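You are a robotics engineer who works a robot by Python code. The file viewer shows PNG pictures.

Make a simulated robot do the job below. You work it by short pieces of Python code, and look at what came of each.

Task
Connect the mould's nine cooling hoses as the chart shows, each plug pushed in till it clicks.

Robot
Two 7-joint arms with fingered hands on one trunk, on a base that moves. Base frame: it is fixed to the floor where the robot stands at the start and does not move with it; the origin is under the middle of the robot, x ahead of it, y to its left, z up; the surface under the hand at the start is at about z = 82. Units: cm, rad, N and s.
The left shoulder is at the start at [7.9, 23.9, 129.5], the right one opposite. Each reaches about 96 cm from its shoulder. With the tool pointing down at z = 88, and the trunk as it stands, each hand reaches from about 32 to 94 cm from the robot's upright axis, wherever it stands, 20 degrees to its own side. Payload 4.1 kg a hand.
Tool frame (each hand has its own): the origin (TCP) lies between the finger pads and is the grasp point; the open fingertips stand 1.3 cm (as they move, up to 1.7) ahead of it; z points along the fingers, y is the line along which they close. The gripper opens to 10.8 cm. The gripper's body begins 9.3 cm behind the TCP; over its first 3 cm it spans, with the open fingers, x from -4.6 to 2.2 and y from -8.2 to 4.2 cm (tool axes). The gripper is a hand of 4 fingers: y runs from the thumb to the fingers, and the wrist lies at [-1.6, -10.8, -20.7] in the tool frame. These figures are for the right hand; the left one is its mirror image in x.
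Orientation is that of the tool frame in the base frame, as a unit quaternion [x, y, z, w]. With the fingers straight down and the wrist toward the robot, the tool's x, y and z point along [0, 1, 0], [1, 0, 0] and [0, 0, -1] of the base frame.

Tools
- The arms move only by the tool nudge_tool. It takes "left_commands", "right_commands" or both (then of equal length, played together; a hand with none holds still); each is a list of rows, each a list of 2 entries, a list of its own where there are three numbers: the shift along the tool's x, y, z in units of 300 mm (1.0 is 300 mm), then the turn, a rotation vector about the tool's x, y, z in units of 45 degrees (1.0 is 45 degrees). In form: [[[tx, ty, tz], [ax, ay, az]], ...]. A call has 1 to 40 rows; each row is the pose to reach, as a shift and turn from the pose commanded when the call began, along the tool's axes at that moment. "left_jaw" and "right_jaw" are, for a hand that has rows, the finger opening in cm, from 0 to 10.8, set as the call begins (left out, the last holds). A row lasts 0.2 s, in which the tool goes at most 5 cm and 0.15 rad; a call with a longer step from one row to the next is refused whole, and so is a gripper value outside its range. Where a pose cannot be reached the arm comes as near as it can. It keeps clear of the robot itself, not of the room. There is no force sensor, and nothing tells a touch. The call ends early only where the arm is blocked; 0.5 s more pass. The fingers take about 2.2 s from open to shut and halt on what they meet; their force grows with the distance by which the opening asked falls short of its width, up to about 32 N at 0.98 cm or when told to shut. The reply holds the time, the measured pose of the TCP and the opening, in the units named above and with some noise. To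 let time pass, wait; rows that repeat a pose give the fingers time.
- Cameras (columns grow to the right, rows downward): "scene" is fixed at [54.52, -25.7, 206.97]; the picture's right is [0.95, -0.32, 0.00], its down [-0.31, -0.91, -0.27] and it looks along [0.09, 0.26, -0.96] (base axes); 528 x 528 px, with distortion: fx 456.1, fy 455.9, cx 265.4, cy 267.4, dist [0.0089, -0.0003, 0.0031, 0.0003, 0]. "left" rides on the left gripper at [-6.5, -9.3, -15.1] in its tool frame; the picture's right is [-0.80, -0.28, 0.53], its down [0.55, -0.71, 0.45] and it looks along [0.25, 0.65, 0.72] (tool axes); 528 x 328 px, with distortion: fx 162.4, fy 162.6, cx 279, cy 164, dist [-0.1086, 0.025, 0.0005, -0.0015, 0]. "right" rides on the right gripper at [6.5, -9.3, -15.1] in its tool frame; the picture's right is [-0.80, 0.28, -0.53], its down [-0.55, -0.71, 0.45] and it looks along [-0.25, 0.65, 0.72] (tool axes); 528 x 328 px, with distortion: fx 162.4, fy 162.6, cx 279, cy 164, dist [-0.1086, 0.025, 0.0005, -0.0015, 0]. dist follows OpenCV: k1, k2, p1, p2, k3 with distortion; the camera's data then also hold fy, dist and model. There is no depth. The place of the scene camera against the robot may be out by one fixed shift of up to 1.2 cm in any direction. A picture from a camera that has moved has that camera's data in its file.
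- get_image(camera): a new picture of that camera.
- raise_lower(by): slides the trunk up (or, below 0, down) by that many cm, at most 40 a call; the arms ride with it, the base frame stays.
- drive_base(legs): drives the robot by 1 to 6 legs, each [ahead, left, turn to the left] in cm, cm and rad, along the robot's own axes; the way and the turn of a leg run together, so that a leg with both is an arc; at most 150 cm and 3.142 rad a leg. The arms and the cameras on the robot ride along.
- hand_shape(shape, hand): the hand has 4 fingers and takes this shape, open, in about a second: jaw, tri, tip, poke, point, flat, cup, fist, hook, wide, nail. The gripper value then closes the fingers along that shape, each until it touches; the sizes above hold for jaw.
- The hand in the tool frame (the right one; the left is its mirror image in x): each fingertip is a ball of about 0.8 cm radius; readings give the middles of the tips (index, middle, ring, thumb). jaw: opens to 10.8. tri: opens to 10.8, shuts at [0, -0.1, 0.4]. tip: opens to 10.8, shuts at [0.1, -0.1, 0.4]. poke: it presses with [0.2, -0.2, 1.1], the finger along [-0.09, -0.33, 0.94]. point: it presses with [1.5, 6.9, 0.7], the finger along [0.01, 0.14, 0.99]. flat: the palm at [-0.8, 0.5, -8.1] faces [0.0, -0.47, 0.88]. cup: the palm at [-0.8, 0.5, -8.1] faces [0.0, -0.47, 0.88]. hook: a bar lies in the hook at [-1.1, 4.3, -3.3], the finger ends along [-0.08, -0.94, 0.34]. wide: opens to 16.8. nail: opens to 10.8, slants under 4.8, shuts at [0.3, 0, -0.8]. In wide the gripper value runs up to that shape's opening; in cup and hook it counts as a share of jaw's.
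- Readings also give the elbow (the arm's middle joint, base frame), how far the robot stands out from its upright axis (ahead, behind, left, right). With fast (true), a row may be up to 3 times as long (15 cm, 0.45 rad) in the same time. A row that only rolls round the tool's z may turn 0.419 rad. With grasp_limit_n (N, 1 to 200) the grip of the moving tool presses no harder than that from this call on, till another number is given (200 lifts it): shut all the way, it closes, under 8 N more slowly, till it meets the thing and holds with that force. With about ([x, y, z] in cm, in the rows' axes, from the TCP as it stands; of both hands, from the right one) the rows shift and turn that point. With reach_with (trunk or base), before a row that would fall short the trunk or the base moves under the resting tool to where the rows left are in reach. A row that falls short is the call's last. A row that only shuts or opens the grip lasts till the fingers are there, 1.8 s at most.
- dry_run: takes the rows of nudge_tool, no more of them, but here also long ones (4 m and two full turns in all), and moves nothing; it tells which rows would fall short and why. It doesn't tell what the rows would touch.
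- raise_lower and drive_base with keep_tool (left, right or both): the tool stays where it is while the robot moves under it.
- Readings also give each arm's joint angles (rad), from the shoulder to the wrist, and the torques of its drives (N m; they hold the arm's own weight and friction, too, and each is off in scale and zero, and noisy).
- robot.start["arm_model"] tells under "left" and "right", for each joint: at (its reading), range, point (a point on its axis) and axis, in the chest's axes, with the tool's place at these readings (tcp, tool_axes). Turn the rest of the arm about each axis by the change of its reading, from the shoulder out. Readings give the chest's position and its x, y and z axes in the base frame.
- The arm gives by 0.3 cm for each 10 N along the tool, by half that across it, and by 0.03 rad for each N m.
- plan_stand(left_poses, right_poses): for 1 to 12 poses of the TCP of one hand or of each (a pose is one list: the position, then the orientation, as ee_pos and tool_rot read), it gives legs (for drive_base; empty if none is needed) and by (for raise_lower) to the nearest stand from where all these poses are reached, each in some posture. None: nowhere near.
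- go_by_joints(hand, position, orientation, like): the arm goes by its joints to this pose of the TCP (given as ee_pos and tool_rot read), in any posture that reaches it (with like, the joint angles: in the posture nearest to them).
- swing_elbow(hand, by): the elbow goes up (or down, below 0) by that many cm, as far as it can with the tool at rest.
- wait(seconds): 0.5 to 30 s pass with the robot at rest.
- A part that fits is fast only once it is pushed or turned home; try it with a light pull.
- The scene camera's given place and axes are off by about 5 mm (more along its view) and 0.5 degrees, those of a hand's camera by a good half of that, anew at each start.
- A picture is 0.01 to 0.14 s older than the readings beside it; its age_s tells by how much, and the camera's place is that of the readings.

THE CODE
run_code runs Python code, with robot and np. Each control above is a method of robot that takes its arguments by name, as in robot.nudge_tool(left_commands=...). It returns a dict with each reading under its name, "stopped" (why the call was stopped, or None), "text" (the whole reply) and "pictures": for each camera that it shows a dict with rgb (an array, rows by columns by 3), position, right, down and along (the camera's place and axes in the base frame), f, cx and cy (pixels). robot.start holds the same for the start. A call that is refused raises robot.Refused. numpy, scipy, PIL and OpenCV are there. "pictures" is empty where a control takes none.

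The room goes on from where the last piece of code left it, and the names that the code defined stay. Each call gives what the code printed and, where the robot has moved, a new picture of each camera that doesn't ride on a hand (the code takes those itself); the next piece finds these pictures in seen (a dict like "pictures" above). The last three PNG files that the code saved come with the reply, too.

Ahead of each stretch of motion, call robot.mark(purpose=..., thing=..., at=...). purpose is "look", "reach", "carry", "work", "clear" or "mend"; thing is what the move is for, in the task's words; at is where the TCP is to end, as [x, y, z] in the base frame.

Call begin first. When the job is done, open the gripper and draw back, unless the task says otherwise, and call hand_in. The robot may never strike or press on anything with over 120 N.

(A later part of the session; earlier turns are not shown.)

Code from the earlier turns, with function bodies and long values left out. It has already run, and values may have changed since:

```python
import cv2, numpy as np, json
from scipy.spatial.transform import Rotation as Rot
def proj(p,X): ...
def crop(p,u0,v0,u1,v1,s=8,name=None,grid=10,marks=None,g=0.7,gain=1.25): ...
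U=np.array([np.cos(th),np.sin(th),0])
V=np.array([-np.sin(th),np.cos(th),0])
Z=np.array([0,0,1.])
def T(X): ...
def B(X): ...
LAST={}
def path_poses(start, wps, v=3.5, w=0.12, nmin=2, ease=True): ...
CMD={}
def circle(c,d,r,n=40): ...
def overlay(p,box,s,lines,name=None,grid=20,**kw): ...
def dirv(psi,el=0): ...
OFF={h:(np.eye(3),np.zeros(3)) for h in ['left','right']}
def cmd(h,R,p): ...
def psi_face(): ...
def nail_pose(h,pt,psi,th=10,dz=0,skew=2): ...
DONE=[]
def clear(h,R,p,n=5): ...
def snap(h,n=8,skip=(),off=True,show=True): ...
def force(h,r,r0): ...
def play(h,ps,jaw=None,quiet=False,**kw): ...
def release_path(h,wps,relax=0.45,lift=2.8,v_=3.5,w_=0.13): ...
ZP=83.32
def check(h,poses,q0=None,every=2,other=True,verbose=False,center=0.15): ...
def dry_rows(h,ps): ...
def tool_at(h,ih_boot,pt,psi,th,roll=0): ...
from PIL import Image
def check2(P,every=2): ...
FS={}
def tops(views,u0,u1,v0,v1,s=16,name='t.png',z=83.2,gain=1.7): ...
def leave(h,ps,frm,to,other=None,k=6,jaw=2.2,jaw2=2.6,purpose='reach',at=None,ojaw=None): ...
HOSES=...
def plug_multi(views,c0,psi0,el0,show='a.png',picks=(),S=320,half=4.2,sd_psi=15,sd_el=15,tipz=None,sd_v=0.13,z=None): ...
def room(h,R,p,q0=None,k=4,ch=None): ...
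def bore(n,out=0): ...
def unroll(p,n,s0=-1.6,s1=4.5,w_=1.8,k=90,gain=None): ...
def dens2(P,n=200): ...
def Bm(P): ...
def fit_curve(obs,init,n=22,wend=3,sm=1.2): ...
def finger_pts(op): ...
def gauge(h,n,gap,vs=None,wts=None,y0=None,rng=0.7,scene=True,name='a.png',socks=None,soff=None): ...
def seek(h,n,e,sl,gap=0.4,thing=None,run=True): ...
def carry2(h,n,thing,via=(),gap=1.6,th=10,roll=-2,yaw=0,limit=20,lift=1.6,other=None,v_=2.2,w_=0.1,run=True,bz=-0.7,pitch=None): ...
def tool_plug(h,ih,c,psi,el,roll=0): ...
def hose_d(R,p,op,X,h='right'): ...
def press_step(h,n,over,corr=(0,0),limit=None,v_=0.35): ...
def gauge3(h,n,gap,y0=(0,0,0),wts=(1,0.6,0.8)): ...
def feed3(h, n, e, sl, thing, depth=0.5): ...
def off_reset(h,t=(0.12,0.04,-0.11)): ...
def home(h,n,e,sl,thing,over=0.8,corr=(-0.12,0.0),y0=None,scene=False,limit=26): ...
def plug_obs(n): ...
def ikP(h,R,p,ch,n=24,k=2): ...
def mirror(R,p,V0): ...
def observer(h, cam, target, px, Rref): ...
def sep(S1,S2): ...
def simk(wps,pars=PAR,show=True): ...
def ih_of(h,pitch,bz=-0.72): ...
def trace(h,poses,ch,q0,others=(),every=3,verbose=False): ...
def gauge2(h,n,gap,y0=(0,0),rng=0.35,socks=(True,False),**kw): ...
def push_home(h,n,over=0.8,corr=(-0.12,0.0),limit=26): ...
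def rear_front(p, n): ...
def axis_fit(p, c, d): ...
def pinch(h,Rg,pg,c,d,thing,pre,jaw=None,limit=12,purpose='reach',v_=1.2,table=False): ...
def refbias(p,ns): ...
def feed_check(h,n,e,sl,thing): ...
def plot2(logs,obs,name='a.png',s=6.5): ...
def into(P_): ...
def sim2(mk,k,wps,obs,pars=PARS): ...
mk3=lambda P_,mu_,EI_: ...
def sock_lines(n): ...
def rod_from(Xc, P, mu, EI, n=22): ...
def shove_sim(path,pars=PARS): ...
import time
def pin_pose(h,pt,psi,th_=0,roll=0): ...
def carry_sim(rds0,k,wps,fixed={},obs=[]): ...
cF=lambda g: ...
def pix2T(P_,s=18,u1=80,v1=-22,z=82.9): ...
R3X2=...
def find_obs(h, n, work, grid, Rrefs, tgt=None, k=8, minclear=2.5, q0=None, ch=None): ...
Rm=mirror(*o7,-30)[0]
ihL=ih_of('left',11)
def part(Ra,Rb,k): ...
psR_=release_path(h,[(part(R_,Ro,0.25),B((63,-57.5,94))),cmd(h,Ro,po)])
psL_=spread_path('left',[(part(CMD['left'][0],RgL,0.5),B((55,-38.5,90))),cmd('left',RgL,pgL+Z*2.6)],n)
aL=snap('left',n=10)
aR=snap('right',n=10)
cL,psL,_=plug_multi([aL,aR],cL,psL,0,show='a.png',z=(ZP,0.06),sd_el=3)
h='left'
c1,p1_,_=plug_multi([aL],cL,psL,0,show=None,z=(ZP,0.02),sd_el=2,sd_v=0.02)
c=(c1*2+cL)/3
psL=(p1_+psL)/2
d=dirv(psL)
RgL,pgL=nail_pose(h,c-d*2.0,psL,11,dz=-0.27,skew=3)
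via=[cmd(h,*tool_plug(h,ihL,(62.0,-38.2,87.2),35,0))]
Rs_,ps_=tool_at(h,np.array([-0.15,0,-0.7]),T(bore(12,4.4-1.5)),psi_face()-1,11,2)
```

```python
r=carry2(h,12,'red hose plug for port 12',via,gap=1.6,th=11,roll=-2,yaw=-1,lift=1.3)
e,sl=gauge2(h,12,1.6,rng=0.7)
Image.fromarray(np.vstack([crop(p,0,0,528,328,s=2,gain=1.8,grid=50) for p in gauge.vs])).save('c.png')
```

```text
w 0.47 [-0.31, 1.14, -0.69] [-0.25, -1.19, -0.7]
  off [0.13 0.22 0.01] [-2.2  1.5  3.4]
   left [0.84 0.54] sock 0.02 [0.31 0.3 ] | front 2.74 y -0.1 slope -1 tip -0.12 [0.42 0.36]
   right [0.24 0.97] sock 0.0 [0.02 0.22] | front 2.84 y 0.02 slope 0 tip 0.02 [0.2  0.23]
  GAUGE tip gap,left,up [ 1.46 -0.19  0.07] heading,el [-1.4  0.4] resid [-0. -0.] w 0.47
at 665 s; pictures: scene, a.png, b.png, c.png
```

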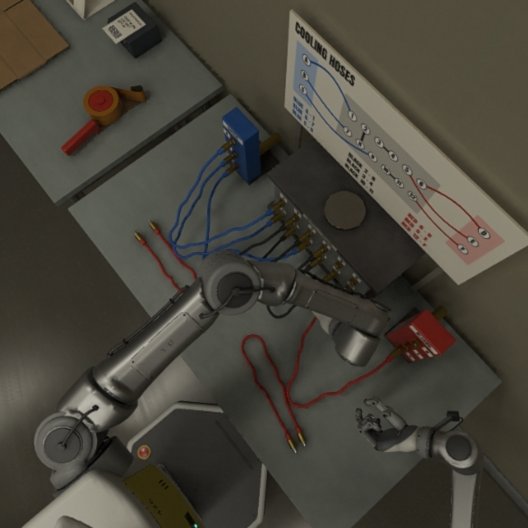

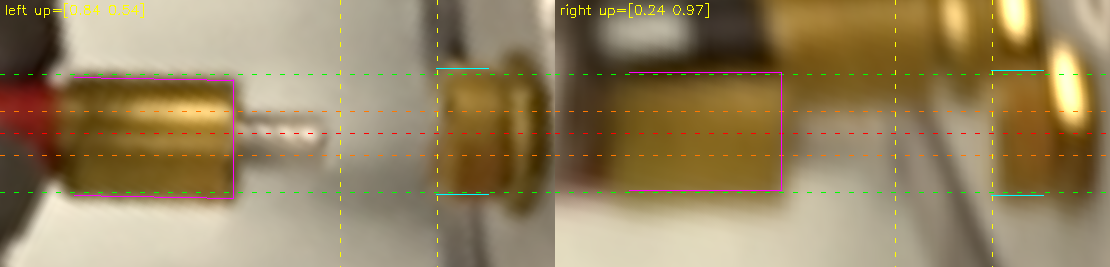

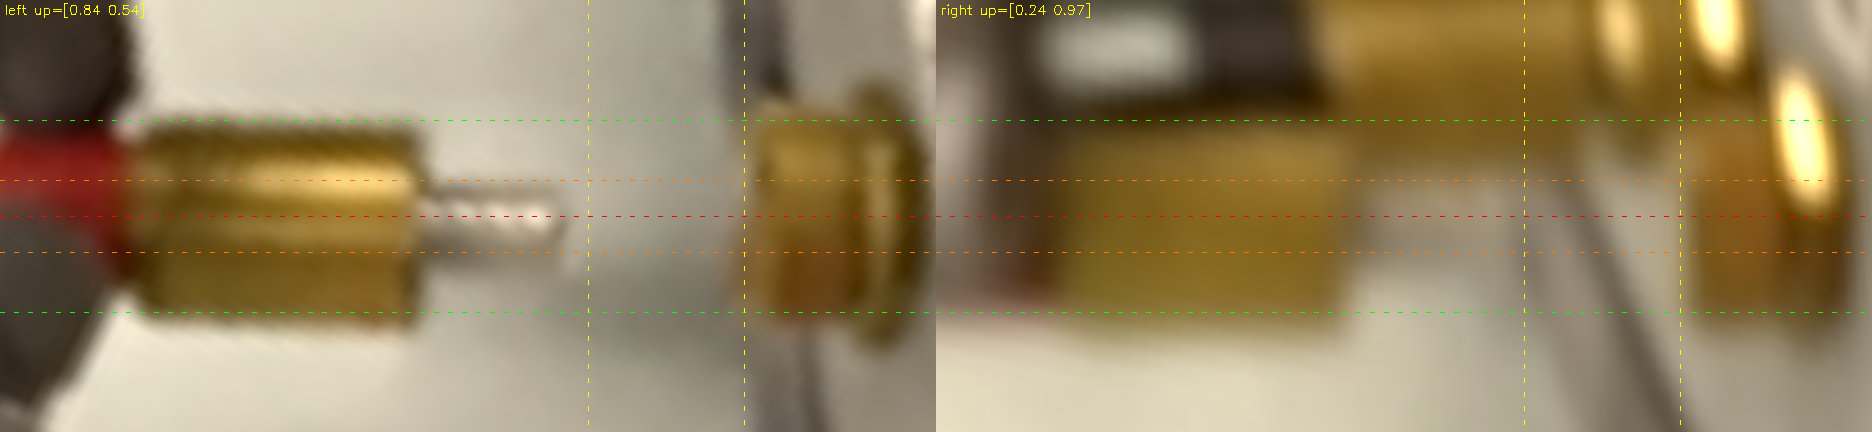

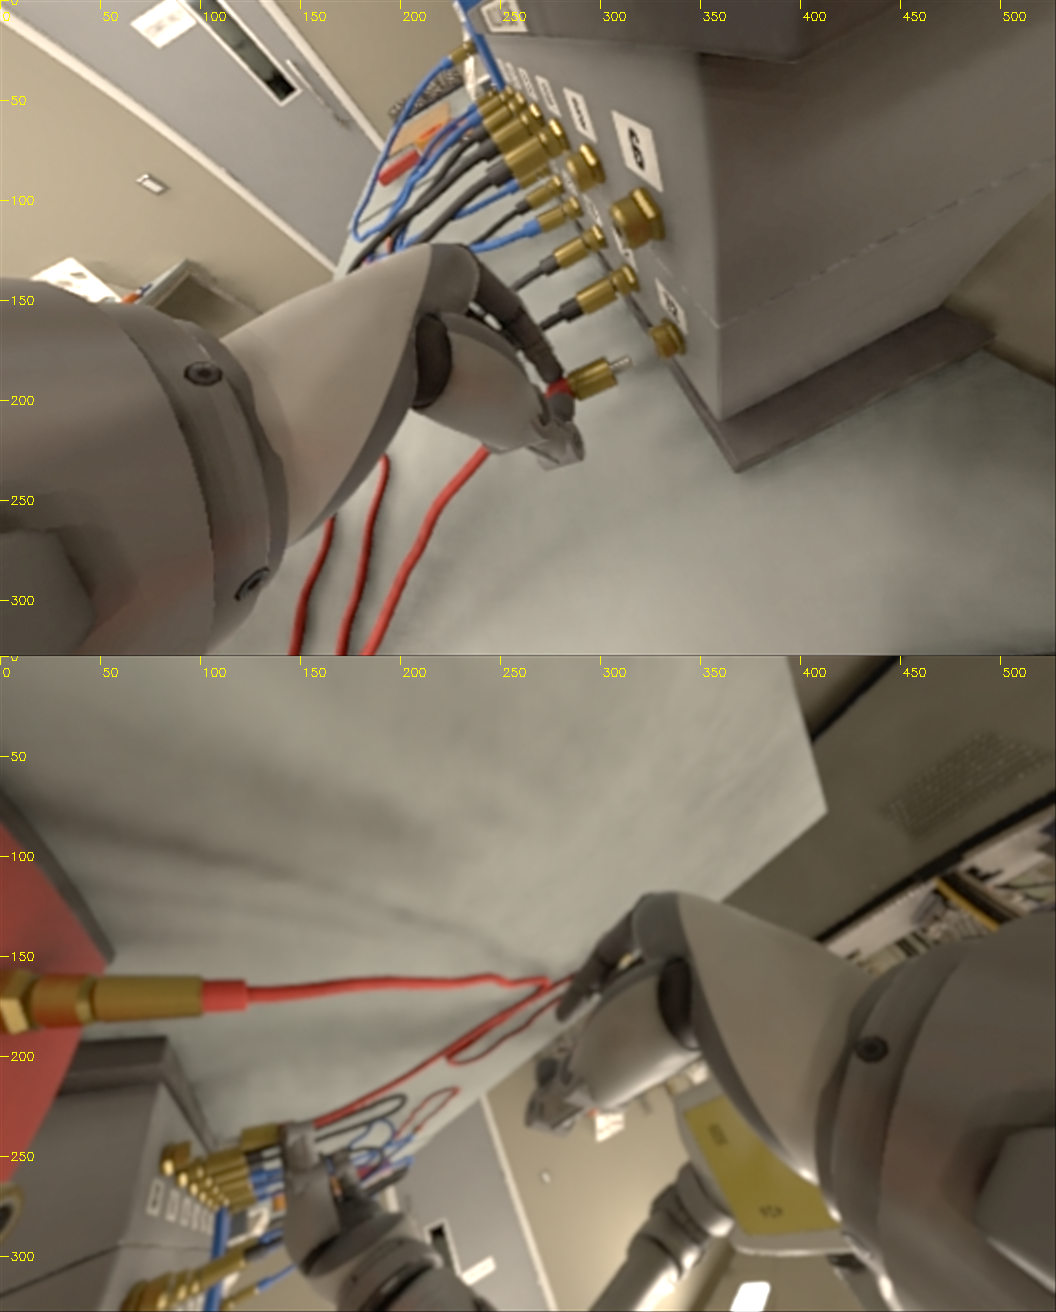

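```python
r=seek(h,12,np.array([1.46,-0.08,-0.06]),np.array([-1,-0.5]),gap=0.4,thing='red hose plug for port 12')
e,sl=gauge2(h,12,0.4)
```

```text
seat clear [(1.27, 'mid', 'p11'), (1.57, 'dip', 'p11'), (2.21, 'pip', 'p11')] (0.46, [(1.3, ('mid', 'p11')), (1.6, ('dip', 'p11'))])
  off [0.08 0.16 0.12] [ 0.3  0.7 -3.7]
   left [0.84 0.54] sock 0.02 [0.35 0.32] | front 1.72 y -0.03 slope 0 tip -0.03 [0.42 0.35]
   right [0.24 0.97] sock 0.0 [0.03 0.21] | front 1.72 y -0.03 slope -2 tip -0.08 [0.04 0.23]
  GAUGE tip gap,left,up [ 0.42  0.02 -0.08] heading,el [ 1.6 -2.5] resid [-0. -0.] w 0.47
at 666 s; pictures: scene, a.png, b.png
```

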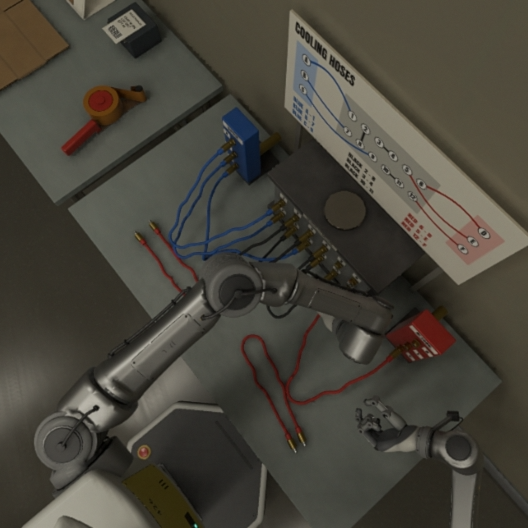

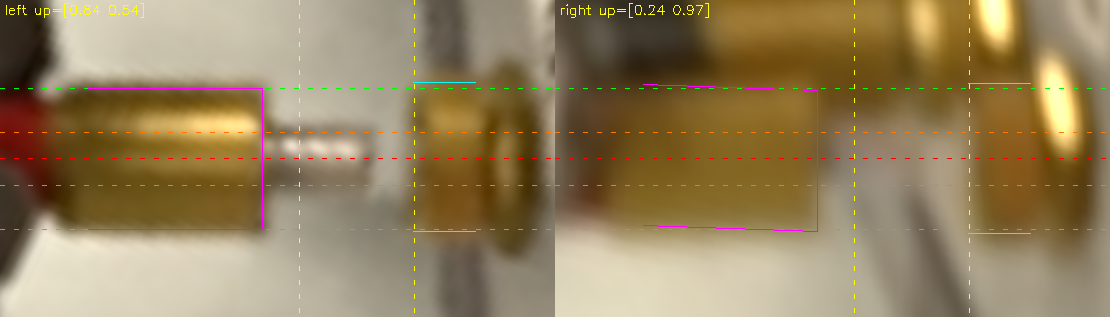

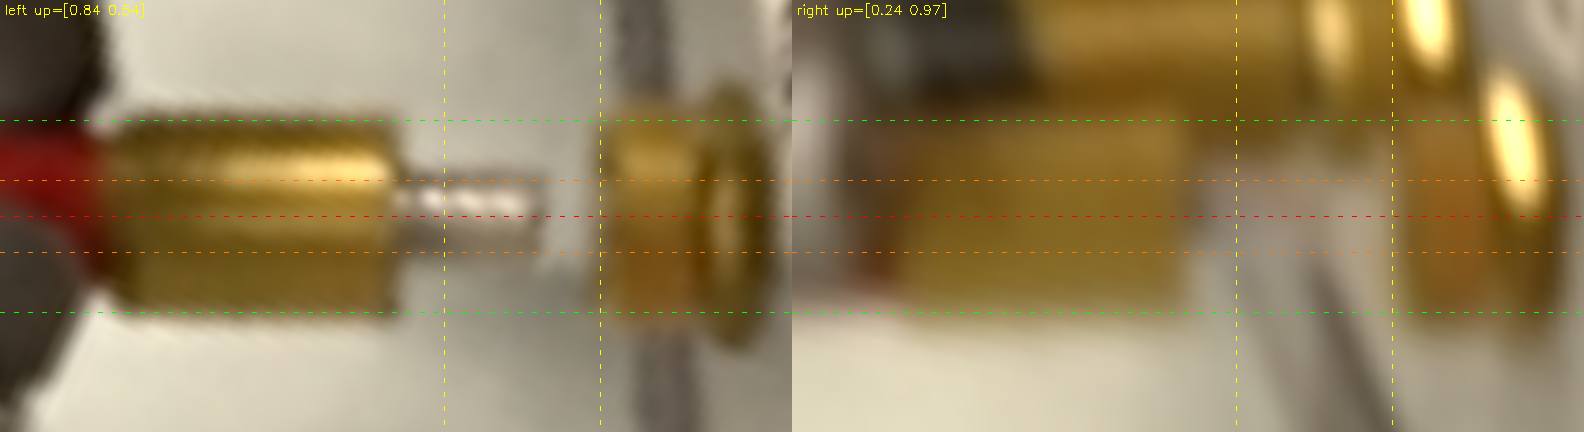

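```python
ok=feed_check(h,12,[0.42,0.0,-0.02],[0.3,-1.0],'red hose plug into port 12')
if ok: ok=push_home(h,12,over=0.8,corr=(-0.1,0.0),limit=27)
print(ok,rear_front(FS['seat'],12))
```

```text
feed F [4.2 0.1 0.1] lag [-0.11 -0.    0.24] w 0.4
front 0.97 y 0.01 slope 0.0
over 0.8 F [19.4  2.2 -1.5] lag [-0.54 -0.13  0.17] turn [ 0.2  0.2 -0.1] w 0.29 [-0.31, 1.14, -0.69] [0.01, -1.27, -0.78]
short of seat -0.26
pull F [-7.7  2.1 -1.5] lag [ 0.43 -0.04  0.14] gave 0.45 w 0.31
NOT SURE
[-0.31, 1.05, -0.7] [0.01, -1.27, -0.78]
False [ 2.85  0.21 -0.13]
at 671 s; pictures: scene, a.png
```

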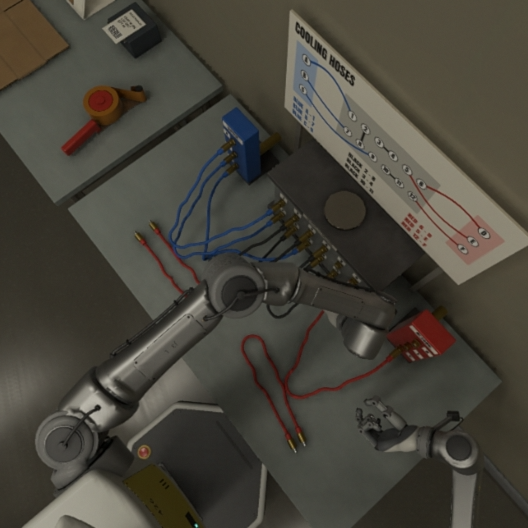

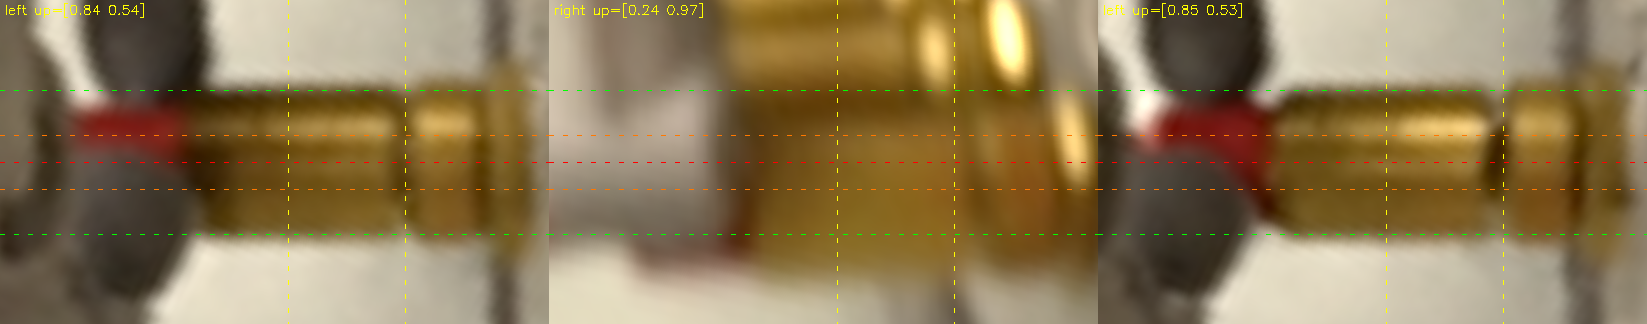

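```python
aL=snap('left',n=14,off=False);print([(n,rear_front(aL,n)) for n in (12,11,10)])
Image.fromarray(np.hstack([unroll(aL,n,k=110) for n in (12,11)])).save('a.png')
sc=snap('scene',n=12);aR=snap('right',n=10,off=False)
tops([sc],32,80,-78,-22,s=18,name='b.png')
```

```text
left edges 2 17 mad 0.06 corr [ 0.01 -0.16 -0.09] [-1.3  0.5  0.3] bias [ 0.23 -0.31]
[(12, array([ 3.15,  0.21, -0.06])), (11, array([ 2.68,  0.35, -0.07])), (10, array([ 2.69,  0.37, -0.19]))]
  right no edges
at 671 s; pictures: a.png, b.png
```

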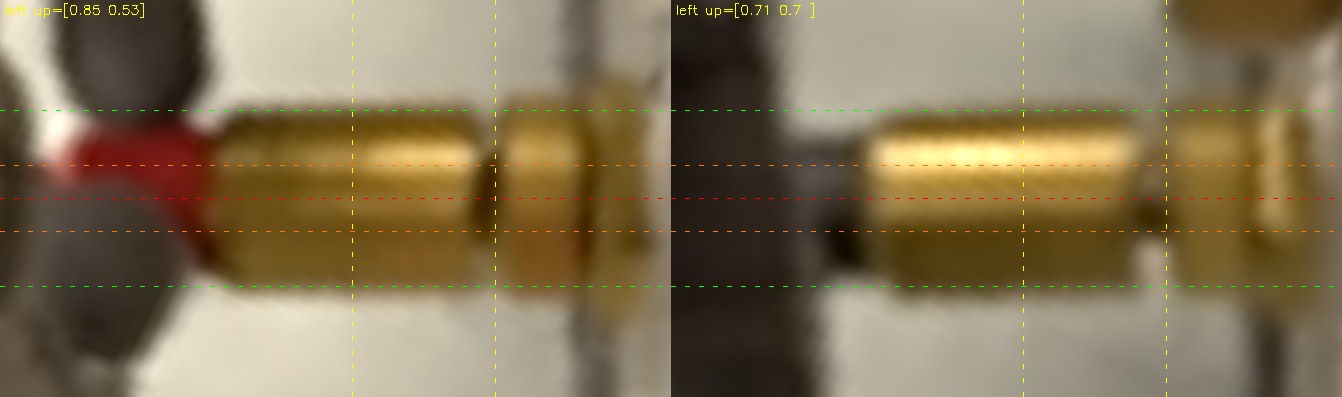

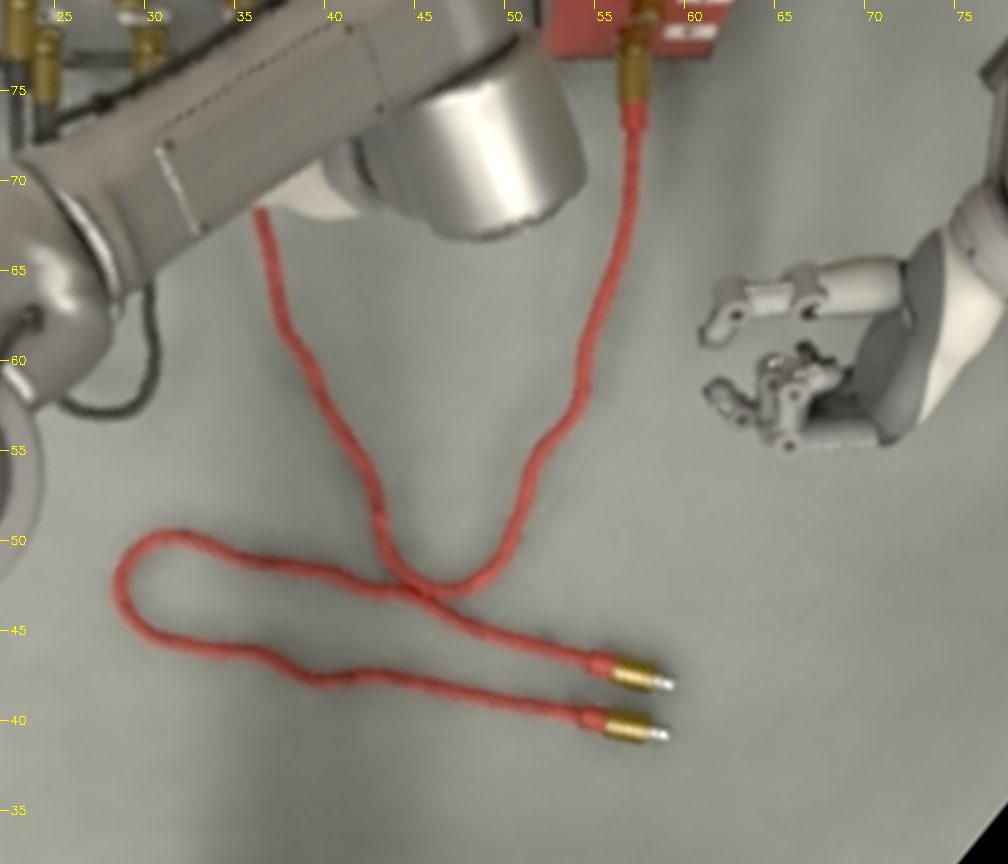

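```python
if 12 not in DONE: DONE.append(12)
wpsF=[((65.1,-53.6,84.6),127,0,0),((62.8,-53.8,85.8),85,0,0),((64.5,-55.8,87.3),35,0,0),(cF(1.6),0,0,0),(cF(-1.3),0,0,0)]
L_=[];t0=time.time()
for P_,mu_,EI_ in [(0.05,0.3,15),(0.05,0.3,25),(0.05,0.15,15),(0.05,0.15,25),(0.05,0.3,45),(0.1,0.15,25)]:
    _,rr=shove_sim(np.array([(64.5,-64.8),(66.7,-62.4),(68.3,-59.9)]),pars=[(P_,mu_,EI_)])
    lg,o=carry_sim(rr,1,wpsF);L_+=lg
plot2(L_,[R3X2],s=5);print(time.time()-t0)
Image.fromarray(np.vstack([crop(aL,100,200,260,328,s=5,gain=1.8,grid=20),crop(aR,180,120,340,240,s=5,gain=1.8,grid=20)])).save('b.png')
```

```text
(0.05, 0.3, 15) R [[65.7, -54.4, 83.3], 125.0] L [[58.3, -61.8, 83.3], 138.9]
   Mmax [0.2 0.8 2.3] end [ 0.2 -0.8  2. ] other [[51.5, -53.0, 83.3], 106.1, 2.5] minV -81.6
   (0.05, 0.3, 25) R [[65.8, -54.5, 83.3], 124.8] L [[58.3, -61.8, 83.3], 139.5]
   Mmax [0.1 1.  2.5] end [ 0.1 -1.   1.7] other [[56.8, -43.2, 83.3], 75.2, 2.1] minV -82.8
   (0.05, 0.15, 15) R [[65.9, -54.5, 83.3], 124.7] L [[58.3, -61.7, 83.3], 139.7]
   Mmax [0.1 0.7 1.6] end [ 0.1 -0.7  1.1] other [[56.7, -43.9, 83.3], 76.8, 2.5] minV -82.7
   (0.05, 0.15, 25) R [[65.9, -54.6, 83.3], 125.0] L [[58.3, -61.7, 83.3], 140.3]
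   Mmax [0.1 1.  1.7] end [ 0.1 -1.   1. ] other [[65.7, -42.9, 83.3], 47.4, 2.2] minV -82.7
   (0.05, 0.3, 45) R [[65.9, -54.6, 83.3], 125.0] L [[58.3, -61.7, 83.3], 140.4]
   Mmax [0.1 1.5 2.6] end [-0.  -1.5  1.3] other [[67.7, -43.3, 83.3], 39.9, 1.6] minV -82.8
   (0.1, 0.15, 25) R [[65.9, -54.6, 83.3], 125.4] L [[58.3, -61.7, 83.3], 140.6]
   Mmax [0.1 0.9 1.8] end [ 0.1 -0.9  1.1] other [[63.4, -42.2, 83.3], 55.0, 1.7] minV -82.7
5.4776084423065186
at 671 s; pictures: a.png, b.png
```

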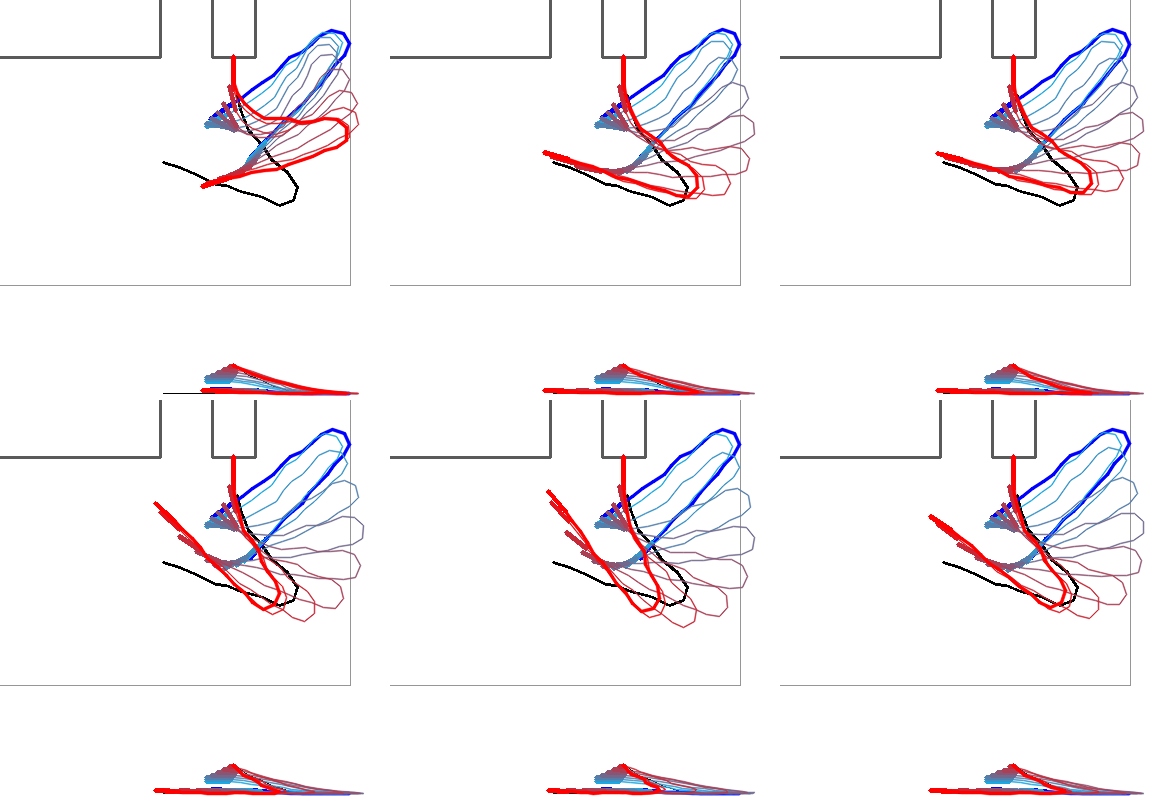

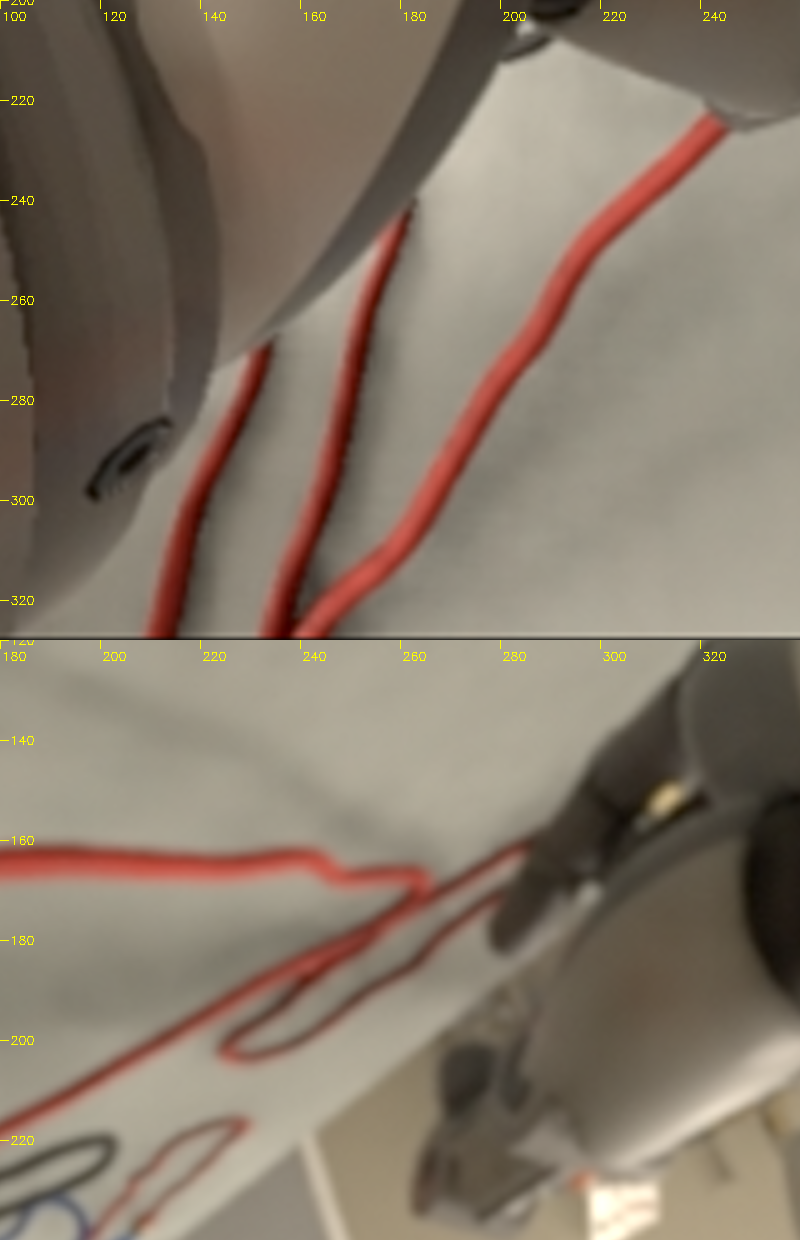

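```python
PARS2=[(0.05,0.3,27),(0.05,0.17,18),(0.08,0.22,24)]
S3=pix2T([(262,208),(272,270),(285,325),(315,380),(345,435),(375,490),(382,540),(405,578),(445,593),(490,578),(517,530),(530,475),(570,420),(585,360),(608,285),(628,200),(633,130)],z=83.2)
uvS=proj(sc,Bm(S3))
uvR=[(125,169),(160,166),(200,163),(225,165),(241,163),(248,167),(263,167),(265,171),(250,180),(225,191),(200,203),(180,215),(160,228)]
uvL=[(243,224),(218,249),(208,266),(196,282),(180,309),(162,325)]
init=np.array([(71.6,-36.4,89.4),(64,-37.2,88.3),(57,-39.6,86),(50,-42.6,83.8),(47,-46,83.1),(50,-50,83.2),(57,-53,85),(64,-55.6,87.2),(71.6,-56.7,88.4)])
X3F=fit_curve([(sc,uvS),(aR,uvR),(aL,uvL)],init,n=26);print(X3F.round(1)[::2])
HOSES['r3']=X3F
c2L,p2L,_=plug_multi([sc],B((42.4,-57.2,ZP)),-104,0,show=None,z=(ZP,0.05),sd_el=2)
c2R,p2R,_=plug_multi([sc],B((39.6,-56.7,ZP)),-100,0,show=None,z=(ZP,0.05),sd_el=2)
R2X=pix2T([(560,655),(500,638),(450,615),(410,594),(360,588),(320,573),(250,560),(185,537),(140,548),(121,590),(145,632),(200,650),(260,657),(320,682),(390,677),(470,693),(540,708)])
XC2=((T(c2L)[:2],p2L),(T(c2R)[:2],p2R),R2X[:,:2])
print({k:np.round(np.array(X)[[0,len(X)//2,-1]],1).tolist() for k,X in HOSES.items()})
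overlay(aR,(90,120,340,260),4,[(Bm(dens2(X3F)),(0,255,0)),(Bm(dens2(R2X)),(0,255,255))],name='a.png',gain=1.8)
```

```text
len 58.0 cost 19.9
[[ 71.7 -36.4  89.4]
 [ 67.4 -36.8  88.2]
 [ 63.4 -37.7  86.5]
 [ 59.2 -39.1  85.7]
 [ 55.4 -41.4  84.4]
 [ 51.2 -43.1  83.7]
 [ 47.5 -45.2  82.9]
 [ 48.1 -49.5  83.2]
 [ 52.3 -51.   83.9]
 [ 56.2 -53.4  84.6]
 [ 60.5 -54.5  85.8]
 [ 64.9 -55.9  86.4]
 [ 69.4 -56.6  87.5]]
plug [ 4.2530e+01 -5.7110e+01  8.3320e+01 -1.0425e+02 -0.0000e+00 -1.0000e-01] [22] boot [ 43.01 -55.22  83.32] tip z 83.32 offs [0. 0.]
plug [ 3.9670e+01 -5.6730e+01  8.3320e+01 -1.0472e+02 -6.0000e-02 -7.0000e-02] [22] boot [ 40.16 -54.84  83.32] tip z 83.32 offs [0. 0.]
{'k2': [[72.2, -14.5, 97.3], [57.0, -14.6, 89.8], [72.2, -14.6, 89.4]], 'k3': [[72.2, -25.3, 89.0], [57.2, -29.2, 84.4], [72.2, -30.8, 89.3]], 'b1': [[72.2, -19.8, 89.7], [49.0, -3.5, 83.5], [72.0, 11.2, 88.3]], 'b2': [[71.3, -8.9, 89.2], [47.6, 2.6, 85.8], [71.4, 11.1, 94.7]], 'b3': [[72.0, 11.3, 101.3], [46.5, -2.5, 89.5], [72.0, -8.9, 97.4]], 'k1': [[72.0, -19.9, 97.4], [57.5, -22.0, 92.5], [72.0, -25.4, 97.4]], 'r3': [[71.7, -36.4, 89.4], [47.1, -47.5, 83.0], [71.7, -56.7, 87.8]]}
at 671 s; pictures: a.png
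```

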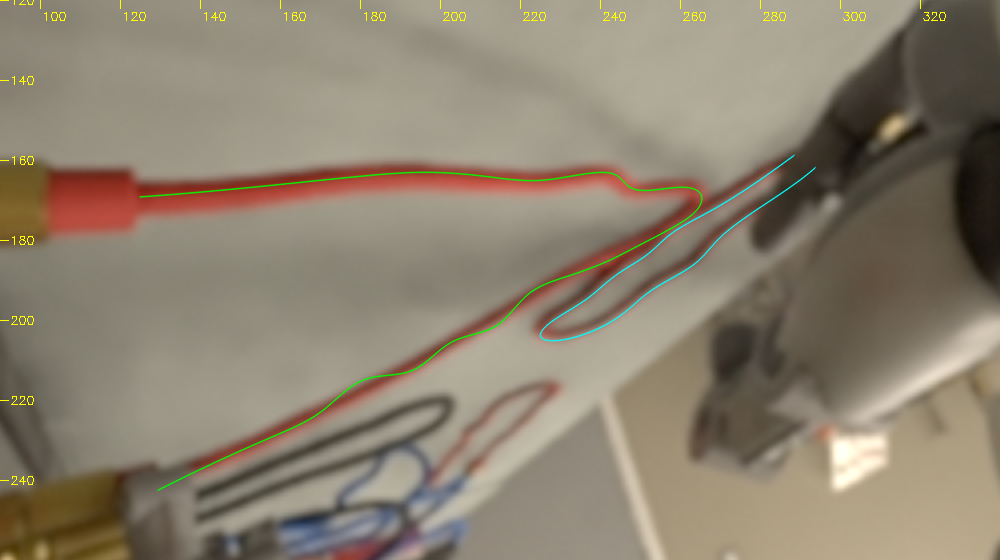

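```python
OBS=[(dens2(HOSES[k],24),0.4) for k in ('r3','k3','k1')]
def shove2(XC,path,pars=PARS2,obs=OBS):
    logs=[];rds=[]
    for P_,mu_,EI_ in pars:
        rd=rod_from(XC,P_,mu_,EI_);rd.obs=obs
        for i in range(6): rd.step()
        log=[rd.nodes()];path=np.array(path,float);nn=int(np.linalg.norm(np.diff(path,axis=0),axis=1).sum()/0.2)
        Pp=dens2(path,nn) if len(path)>2 else np.linspace(path[0],path[1],nn)
        for i,q_ in enumerate(Pp):
            rd.step(post=(q_,0.8))
            if i%25==24: log.append(rd.nodes())
        for i in range(25): rd.step()
        log.append(rd.nodes());logs.append(log);rds.append(rd)
        print('  ',(P_,mu_,EI_),'R',[np.round(x,1).tolist() for x in rd.plug(1)[:2]],'L',[np.round(x,1).tolist() for x in rd.plug(0)[:2]])
    return logs,rds
lg0,rd2=shove2(XC2,[(42.2,-51.3),(37.3,-50.3)])
c5=lambda g:T(bore(5,g+2.5));cE=lambda g:T(bore('E',g+2.5));L_=[]
for wps in ([((42.0,-57.2,85.0),-104,0,0),((50,-58,91),-80,0,0),((61,-49,96),-45,0,0),((67,-36,97.4),-12,0,0),(c5(1.6),0,0,0),(c5(-1.3),0,0,0)],
            [((42.0,-57.2,85.0),-104,0,0),((45,-52,93),-75,0,0),((55,-40,97),-35,0,0),(c5(1.6),0,0,0),(c5(-1.3),0,0,0)]):
    print(wps[1]);lg,outs=carry_sim(rd2,0,wps,obs=OBS);L_+=lg
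plot2(L_,[o[0] for o in OBS],s=5)
```

```text
(0.05, 0.3, 27) R [[34.1, -54.5, 83.3], -119.7] L [[42.5, -57.1, 83.3], -103.2]
   (0.05, 0.17, 18) R [[34.1, -54.5, 83.3], -119.7] L [[42.5, -57.1, 83.3], -103.2]
   (0.08, 0.22, 24) R [[34.1, -54.5, 83.3], -119.5] L [[42.5, -57.1, 83.3], -103.0]
((50, -58, 91), -80, 0, 0)
   Mmax [0.1 2.1 0.3] end [-0.1 -2.  -0.2] other [[46.6, -53.6, 83.5], -104.2, -7.1] minV -60.4
   Mmax [0.1 1.5 0.2] end [-0.2 -1.5 -0.1] other [[44.9, -54.2, 83.3], -103.6, -1.3] minV -60.4
   Mmax [0.1 1.8 0.3] end [-0.1 -1.8 -0.2] other [[45.0, -53.3, 83.3], -105.2, -2.9] minV -60.4
((45, -52, 93), -75, 0, 0)
   Mmax [0.1 2.1 0.9] end [-0.1 -2.  -0.6] other [[45.0, -50.6, 83.3], -110.4, -1.9] minV -59.6
   Mmax [0.1 1.5 0.6] end [-0.2 -1.5 -0.3] other [[44.8, -51.1, 83.3], -109.6, 0.3] minV -59.6
   Mmax [0.1 1.8 0.7] end [-0.1 -1.8 -0.5] other [[44.8, -50.7, 83.3], -111.5, -0.6] minV -59.6
at 671 s; pictures: a.png
```

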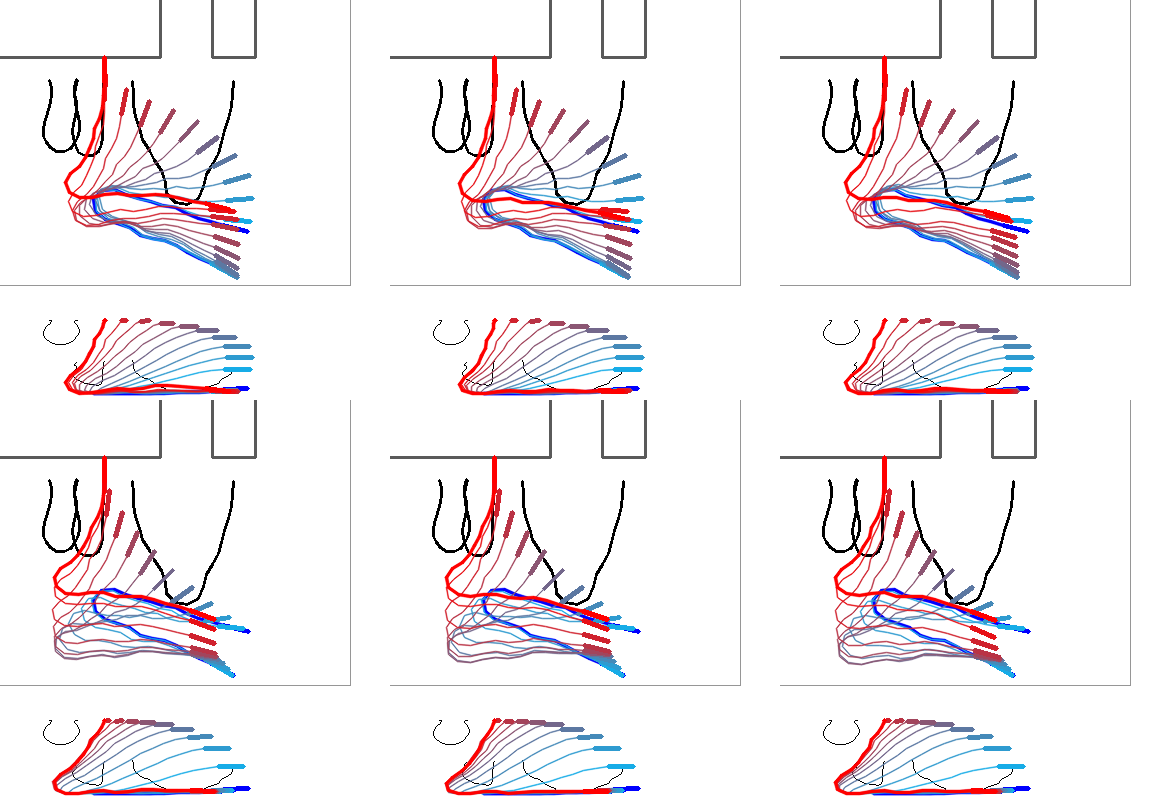

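```python
h='left';R_,p_=CMD[h]
R2D=dens2(np.r_[[T(c2L-dirv(p2L)*2.0)],R2X,[T(c2R-dirv(p2R)*2.0)]],160);LL,RL=R2D[:70],R2D[90:]
for pt in [(42.4,-50.6),(42.2,-51.3),(42.6,-49.8),(42.8,-49.0),(43,-48.2)]:
    for psi in (-14,-20):
        Ra,pa=pin_pose(h,(*pt,83.55),psi);print(pt,psi,round(hose_d(Ra,pa,0,LL,h)-0.4,2),round(hose_d(Ra,pa,0,RL,h)-0.4,2),round(hose_d(Ra,pa,0,dens2(X3F),h)-0.4,2))
SP=(42.6,-49.8)
Rs,ps_=pin_pose(h,(*SP,86.3),-15)
pA=release_path(h,[(R_,B((62,-38,94))),cmd(h,Rs,ps_)])
pB=path_poses(pA[-1],[cmd(h,*pin_pose(h,(*SP,83.5),-15)),cmd(h,*pin_pose(h,(37.9,-48.6,83.5),-24))],v=1.3)
Rg2,pg2=nail_pose(h,c2L-dirv(p2L)*2.0,p2L,11,dz=-0.27,skew=3)
pC=path_poses(pB[-1],[(pB[-1][0],pB[-1][1]+Z*2+U*0.4),cmd(h,Rg2,pg2+Z*2.6),cmd(h,Rg2,pg2)],v=2.5,w=0.13)
via5=[cmd(h,*tool_plug(h,ihL,c_,a_,0)) for c_,a_ in [((49,-56.5,91),-80),((60,-47,96),-45),((66.5,-35.5,97.4),-12)]]
Rn,pn=tool_at(h,np.array([-0.15,0,-0.7]),T(bore(5,6)),psi_face(),11,2)
pD=path_poses(pC[-1],[(pC[-1][0],pC[-1][1]+Z*1.5)]+via5+[cmd(h,Rn,pn)],v=2.2,w=0.1)
q=None
for nm,pp in (('A',pA),('B',pB),('C',pC),('D',pD)): print(nm);q=check(h,pp,q0=q)
dry_rows(h,pA+pB+pC);dry_rows(h,pA+pB+pC+pD)
```

```text
(42.4, -50.6) -14 0.8 0.4 3.02
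(42.4, -50.6) -20 0.73 0.2 2.84
(42.2, -51.3) -14 0.68 0.25 3.34
(42.2, -51.3) -20 0.72 0.04 3.14
(42.6, -49.8) -14 0.85 0.45 2.73
(42.6, -49.8) -20 0.78 0.33 2.54
(42.8, -49.0) -14 0.93 0.45 2.53
(42.8, -49.0) -20 0.86 0.39 2.33
(43, -48.2) -14 0.96 0.44 2.43
(43, -48.2) -20 0.99 0.4 2.22
A
rows 16 margin 0.38 ik err 0.0 q end [1.82, 0.19, -1.91, 1.77, -1.46, 1.52, 0.0]
   [(1.5, ('dip', 'p12'), 2), (1.5, ('mid', 'p11'), 0), (2.3, ('pip', 'p11'), 2), (2.3, ('thumbIP', 'p12'), 2), (2.5, ('ring', 'h_k3'), 2), (3.1, ('cam', 'return'), 0), (3.1, ('mcp', 's6'), 2)]
B
rows 8 margin 0.49 ik err 0.0 q end [1.83, 0.11, -1.96, 1.9, -1.56, 1.46, 0.1]
   [(0.5, ('thumbIP', 'table'), 4), (0.9, ('dip', 'table'), 4), (1.3, ('mid', 'table'), 4), (1.8, ('ring', 'table'), 4), (2.8, ('pip', 'table'), 4), (3.5, ('thenar', 'table'), 4), (4.4, ('wrist', 'table'), 4)]
C
rows 15 margin 0.31 ik err 0.0 q end [1.88, 0.25, -2.02, 2.18, -2.52, 1.12, -0.53]
   [(0.5, ('thumbIP', 'table'), 14), (0.9, ('dip', 'table'), 14), (1.0, ('mid', 'table'), 14), (1.2, ('ring', 'table'), 14), (2.8, ('pip', 'table'), 14), (3.4, ('thenar', 'table'), 14), (3.7, ('ring', 'h_r3'), 10)]
D
rows 22 margin 0.32 ik err 0.0 q end [1.85, 0.65, -1.98, 1.37, -1.59, 1.55, -0.52]
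   [(1.2, ('thumbIP', 'table'), 0), (1.7, ('dip', 'table'), 0), (1.7, ('mid', 'h_k1'), 21), (1.8, ('mid', 'table'), 0), (1.9, ('ring', 'table'), 0), (2.1, ('dip', 'h_k1'), 21), (2.1, ('ring', 'h_k1'), 21)]
  dry: every row is in reach
  dry: every row is in reach
at 671 s; pictures: scene
```

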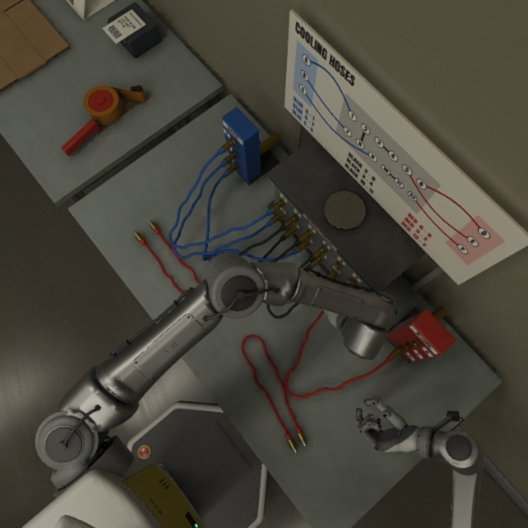

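```python
work5=[tool_at('left',np.array([-0.15,0,-0.7]),T(bore(5,g+4.4)),psi_face(),14,2) for g in (-1.3,1.6,0.4)]
refs=[(Rot.from_rotvec(V*a).as_matrix()@Rm,px) for a in (-0.4,0,0.4) for px in ((108,250),(108,180),(170,250),(170,180))]
t0=time.time();grid=[(a,b_,c) for a in (70,72.5) for b_ in (-63,-67,-71,-75,-79) for c in (108,111,114)]
OB=find_obs('right',5,pD[4::2]+work5,grid,refs,minclear=2.5,k=5);print(time.time()-t0)
OB2=find_obs('right',5,work5,[(a,b_,c) for a in (70,72) for b_ in (-57,-60,-63) for c in (106,108,110)],refs,minclear=2.5,k=5)
```

```text
0 err 3.41 cam [ 72.5 -63.  108. ] tcp [ 60.6 -52.3  97.8] turn 22 px (108, 250) sep 3.3 obst 3.2 margin 0.63
1 err 3.56 cam [ 72.5 -67.  108. ] tcp [ 59.1 -54.6 102.9] turn 4 px (108, 250) sep 4.3 obst 6.0 margin 0.48
2 err 3.42 cam [ 70. -63. 108.] tcp [ 62.2 -53.2  93.7] turn 43 px (108, 250) sep 4.7 obst 4.3 margin 0.86
3 err 3.58 cam [ 70. -67. 108.] tcp [ 59.  -55.3  97.8] turn 22 px (108, 250) sep 4.8 obst 7.6 margin 0.7
4 err 3.74 cam [ 72.5 -71.  108. ] tcp [ 59.  -58.5 103.3] turn 3 px (108, 250) sep 7.6 obst 9.6 margin 0.43
11.202577114105225
0 err 2.94 cam [ 70. -57. 106.] tcp [ 58.1 -43.5  99.9] turn 6 px (108, 250) sep 6.2 obst 4.5 margin 0.74
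1 err 2.93 cam [ 72. -57. 106.] tcp [ 62.3 -42.3  98.9] turn 15 px (170, 250) sep 5.4 obst 2.7 margin 0.81
2 err 3.04 cam [ 70. -60. 106.] tcp [ 57.9 -46.5 100.4] turn 4 px (108, 250) sep 7.7 obst 4.5 margin 0.7
3 err 3.03 cam [ 72. -60. 106.] tcp [ 62.2 -45.1  99.4] turn 14 px (170, 250) sep 7.2 obst 2.7 margin 0.79
4 err 3.15 cam [ 72. -63. 106.] tcp [ 58.8 -50.2 101.1] turn 2 px (108, 250) sep 8.8 obst 3.2 margin 0.57
at 671 s; pictures: none, as the robot has not moved
```

```python
O5=OB[1];h='left';SP=(42.8,-49.7)
Rs,ps_=pin_pose(h,(*SP,86.3),-13)
pA=release_path(h,[(R_,B((60,-37.5,93))),cmd(h,Rs,ps_)]);check2({'left':pA,'right':[CMD['right']]})
robot.mark(purpose='clear',thing='red hose plug in port 12',at=pA[6][1].round(1).tolist());r=play(h,pA[:7],jaw=2.1,quiet=True)
robot.mark(purpose='reach',thing='red hose for 5-E',at=ps_.round(1).tolist());r=play(h,pA[7:],jaw=0,grasp_limit_n=8)
aL=snap('left',n=8)
Rg,pg=pin_pose(h,(*SP,83.55),-13)
F=finger_pts(0)*[-1,1,1,1];Pw=pg+F[:,:3]@Rg.T
L=[(circle(x,Z,r_),(255,0,255)) for x,r_ in zip(Pw[[0,12,13,14,15]],F[[0,12,13,14,15],3])]+[(Bm(R2D),(0,255,0))]
overlay(aL,(220,130,360,290),6,L,name='a.png',gain=1.9)
```

```text
rows 16 margins {'left': np.float64(0.39), 'right': np.float64(0.54)} ik 0.0 {'left': [1.8, 0.2, -1.9, 1.8, -1.5, 1.5, 0.0], 'right': [1.0, 0.9, -1.2, 1.3, -0.8, 1.4, -0.9]}
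  arms (8.6, (15, 'cam', 'ring')) [(1.5, ('l', 'dip', 'p12'), 2), (1.5, ('l', 'mid', 'p11'), 0), (2.3, ('l', 'pip', 'p11'), 2), (2.3, ('l', 'thumbIP', 'p12'), 2), (2.5, ('l', 'ring', 'h_k3'), 2), (3.1, ('l', 'cam', 'return'), 0)]
left t 674.8 T [ 42.56 -49.64  85.28] err [-0.03  0.14 -0.12] [-0.07  0.1   0.03] [2. 2. 2.] w 0.01 tips [-0.4, 0.62, -0.83] [-0.32, -0.44, -0.94] 
  q [1.75, 0.22, -1.83, 1.77, -1.5, 1.63, 0.04] tau [20.27, 9.09, 7.26, -0.04, 0.78, 0.67, 0.1] chest z 117.88
  left no edges
  off [-0.03  0.14 -0.12] [2.1 2.1 1.7]
at 675 s; pictures: scene, a.png
```

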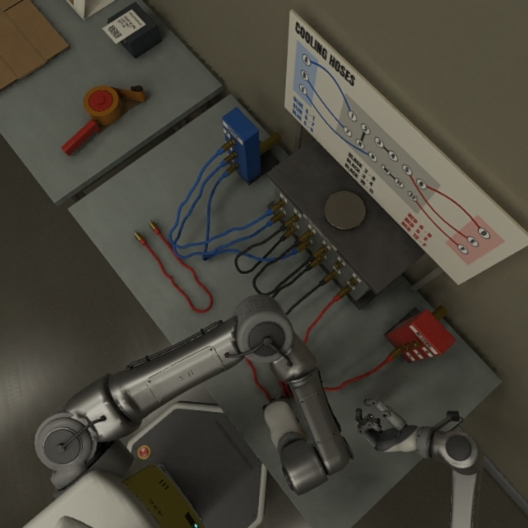

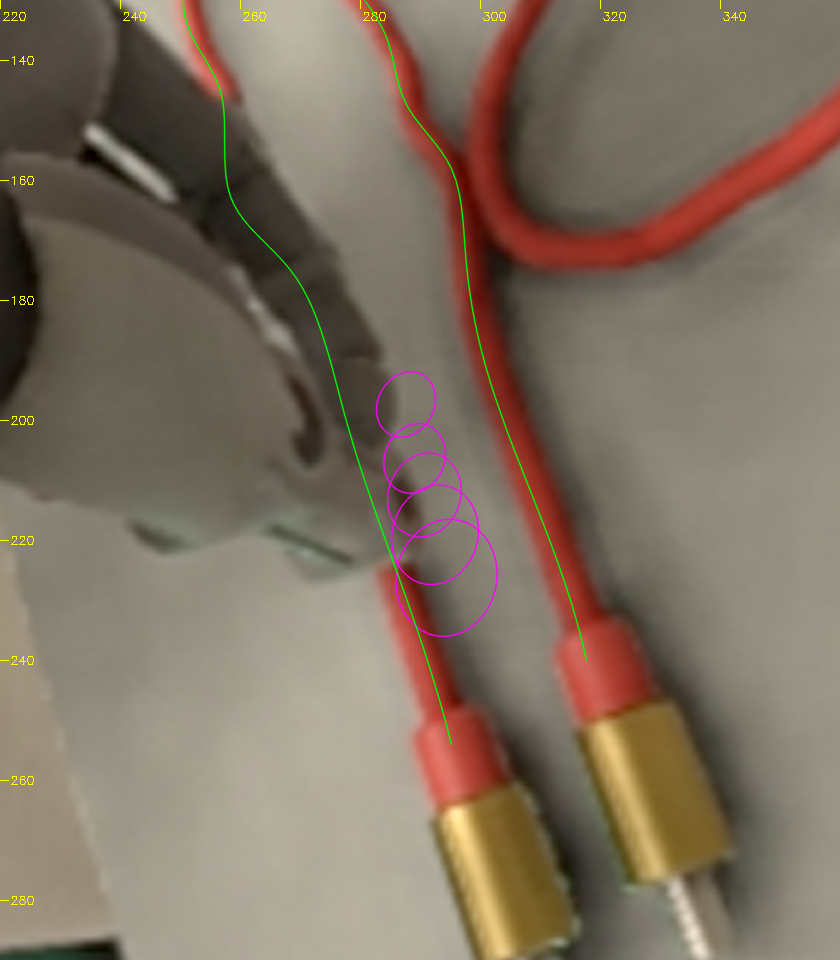

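```python
W=[pin_pose(h,(*SP,83.52),-13),pin_pose(h,(38.9,-48.7,83.52),-21)]
ps=path_poses(CMD[h],[cmd(h,*W[0])],v=1.3,ease=False);ps+=path_poses(ps[-1],[cmd(h,*W[1])],v=1.0,w=0.06)
robot.mark(purpose='work',thing='red hose for 5-E: part its two plugs',at=W[-1][1].round(1).tolist())
r0=dict(LAST);r=play(h,ps);print(force(h,r,r0))
aL=snap('left',n=8)
tops([aL],30,56,-64,-38,s=26,name='b.png',z=83.2)
c2L,p2L,_=plug_multi([aL],c2L,p2L,0,show='a.png',z=(ZP,0.03),sd_el=2,sd_v=0.03)
```

```text
left t 677.1 T [ 38.9  -48.69  82.72] err [ 0.06  0.03 -0.17] [0.04 0.06 0.03] [ 2. -0.  5.] w 0.01 tips [-0.4, 0.62, -0.83] [-0.32, -0.44, -0.94] 
  q [1.73, 0.16, -1.87, 1.88, -1.6, 1.6, 0.09] tau [18.07, 7.74, 6.4, 0.31, 0.89, 0.67, 0.16] chest z 117.88
[-1.2  1.6 -3.8]
  left no edges
  off [ 0.06  0.03 -0.17] [ 1.7 -0.2  4.6]
plug [ 4.260e+01 -5.729e+01  8.332e+01 -1.056e+02 -4.300e-01 -2.000e-02] [22] boot [ 43.13 -55.42  83.33] tip z 83.3 offs [0. 0.]
at 677 s; pictures: scene, b.png, a.png
```

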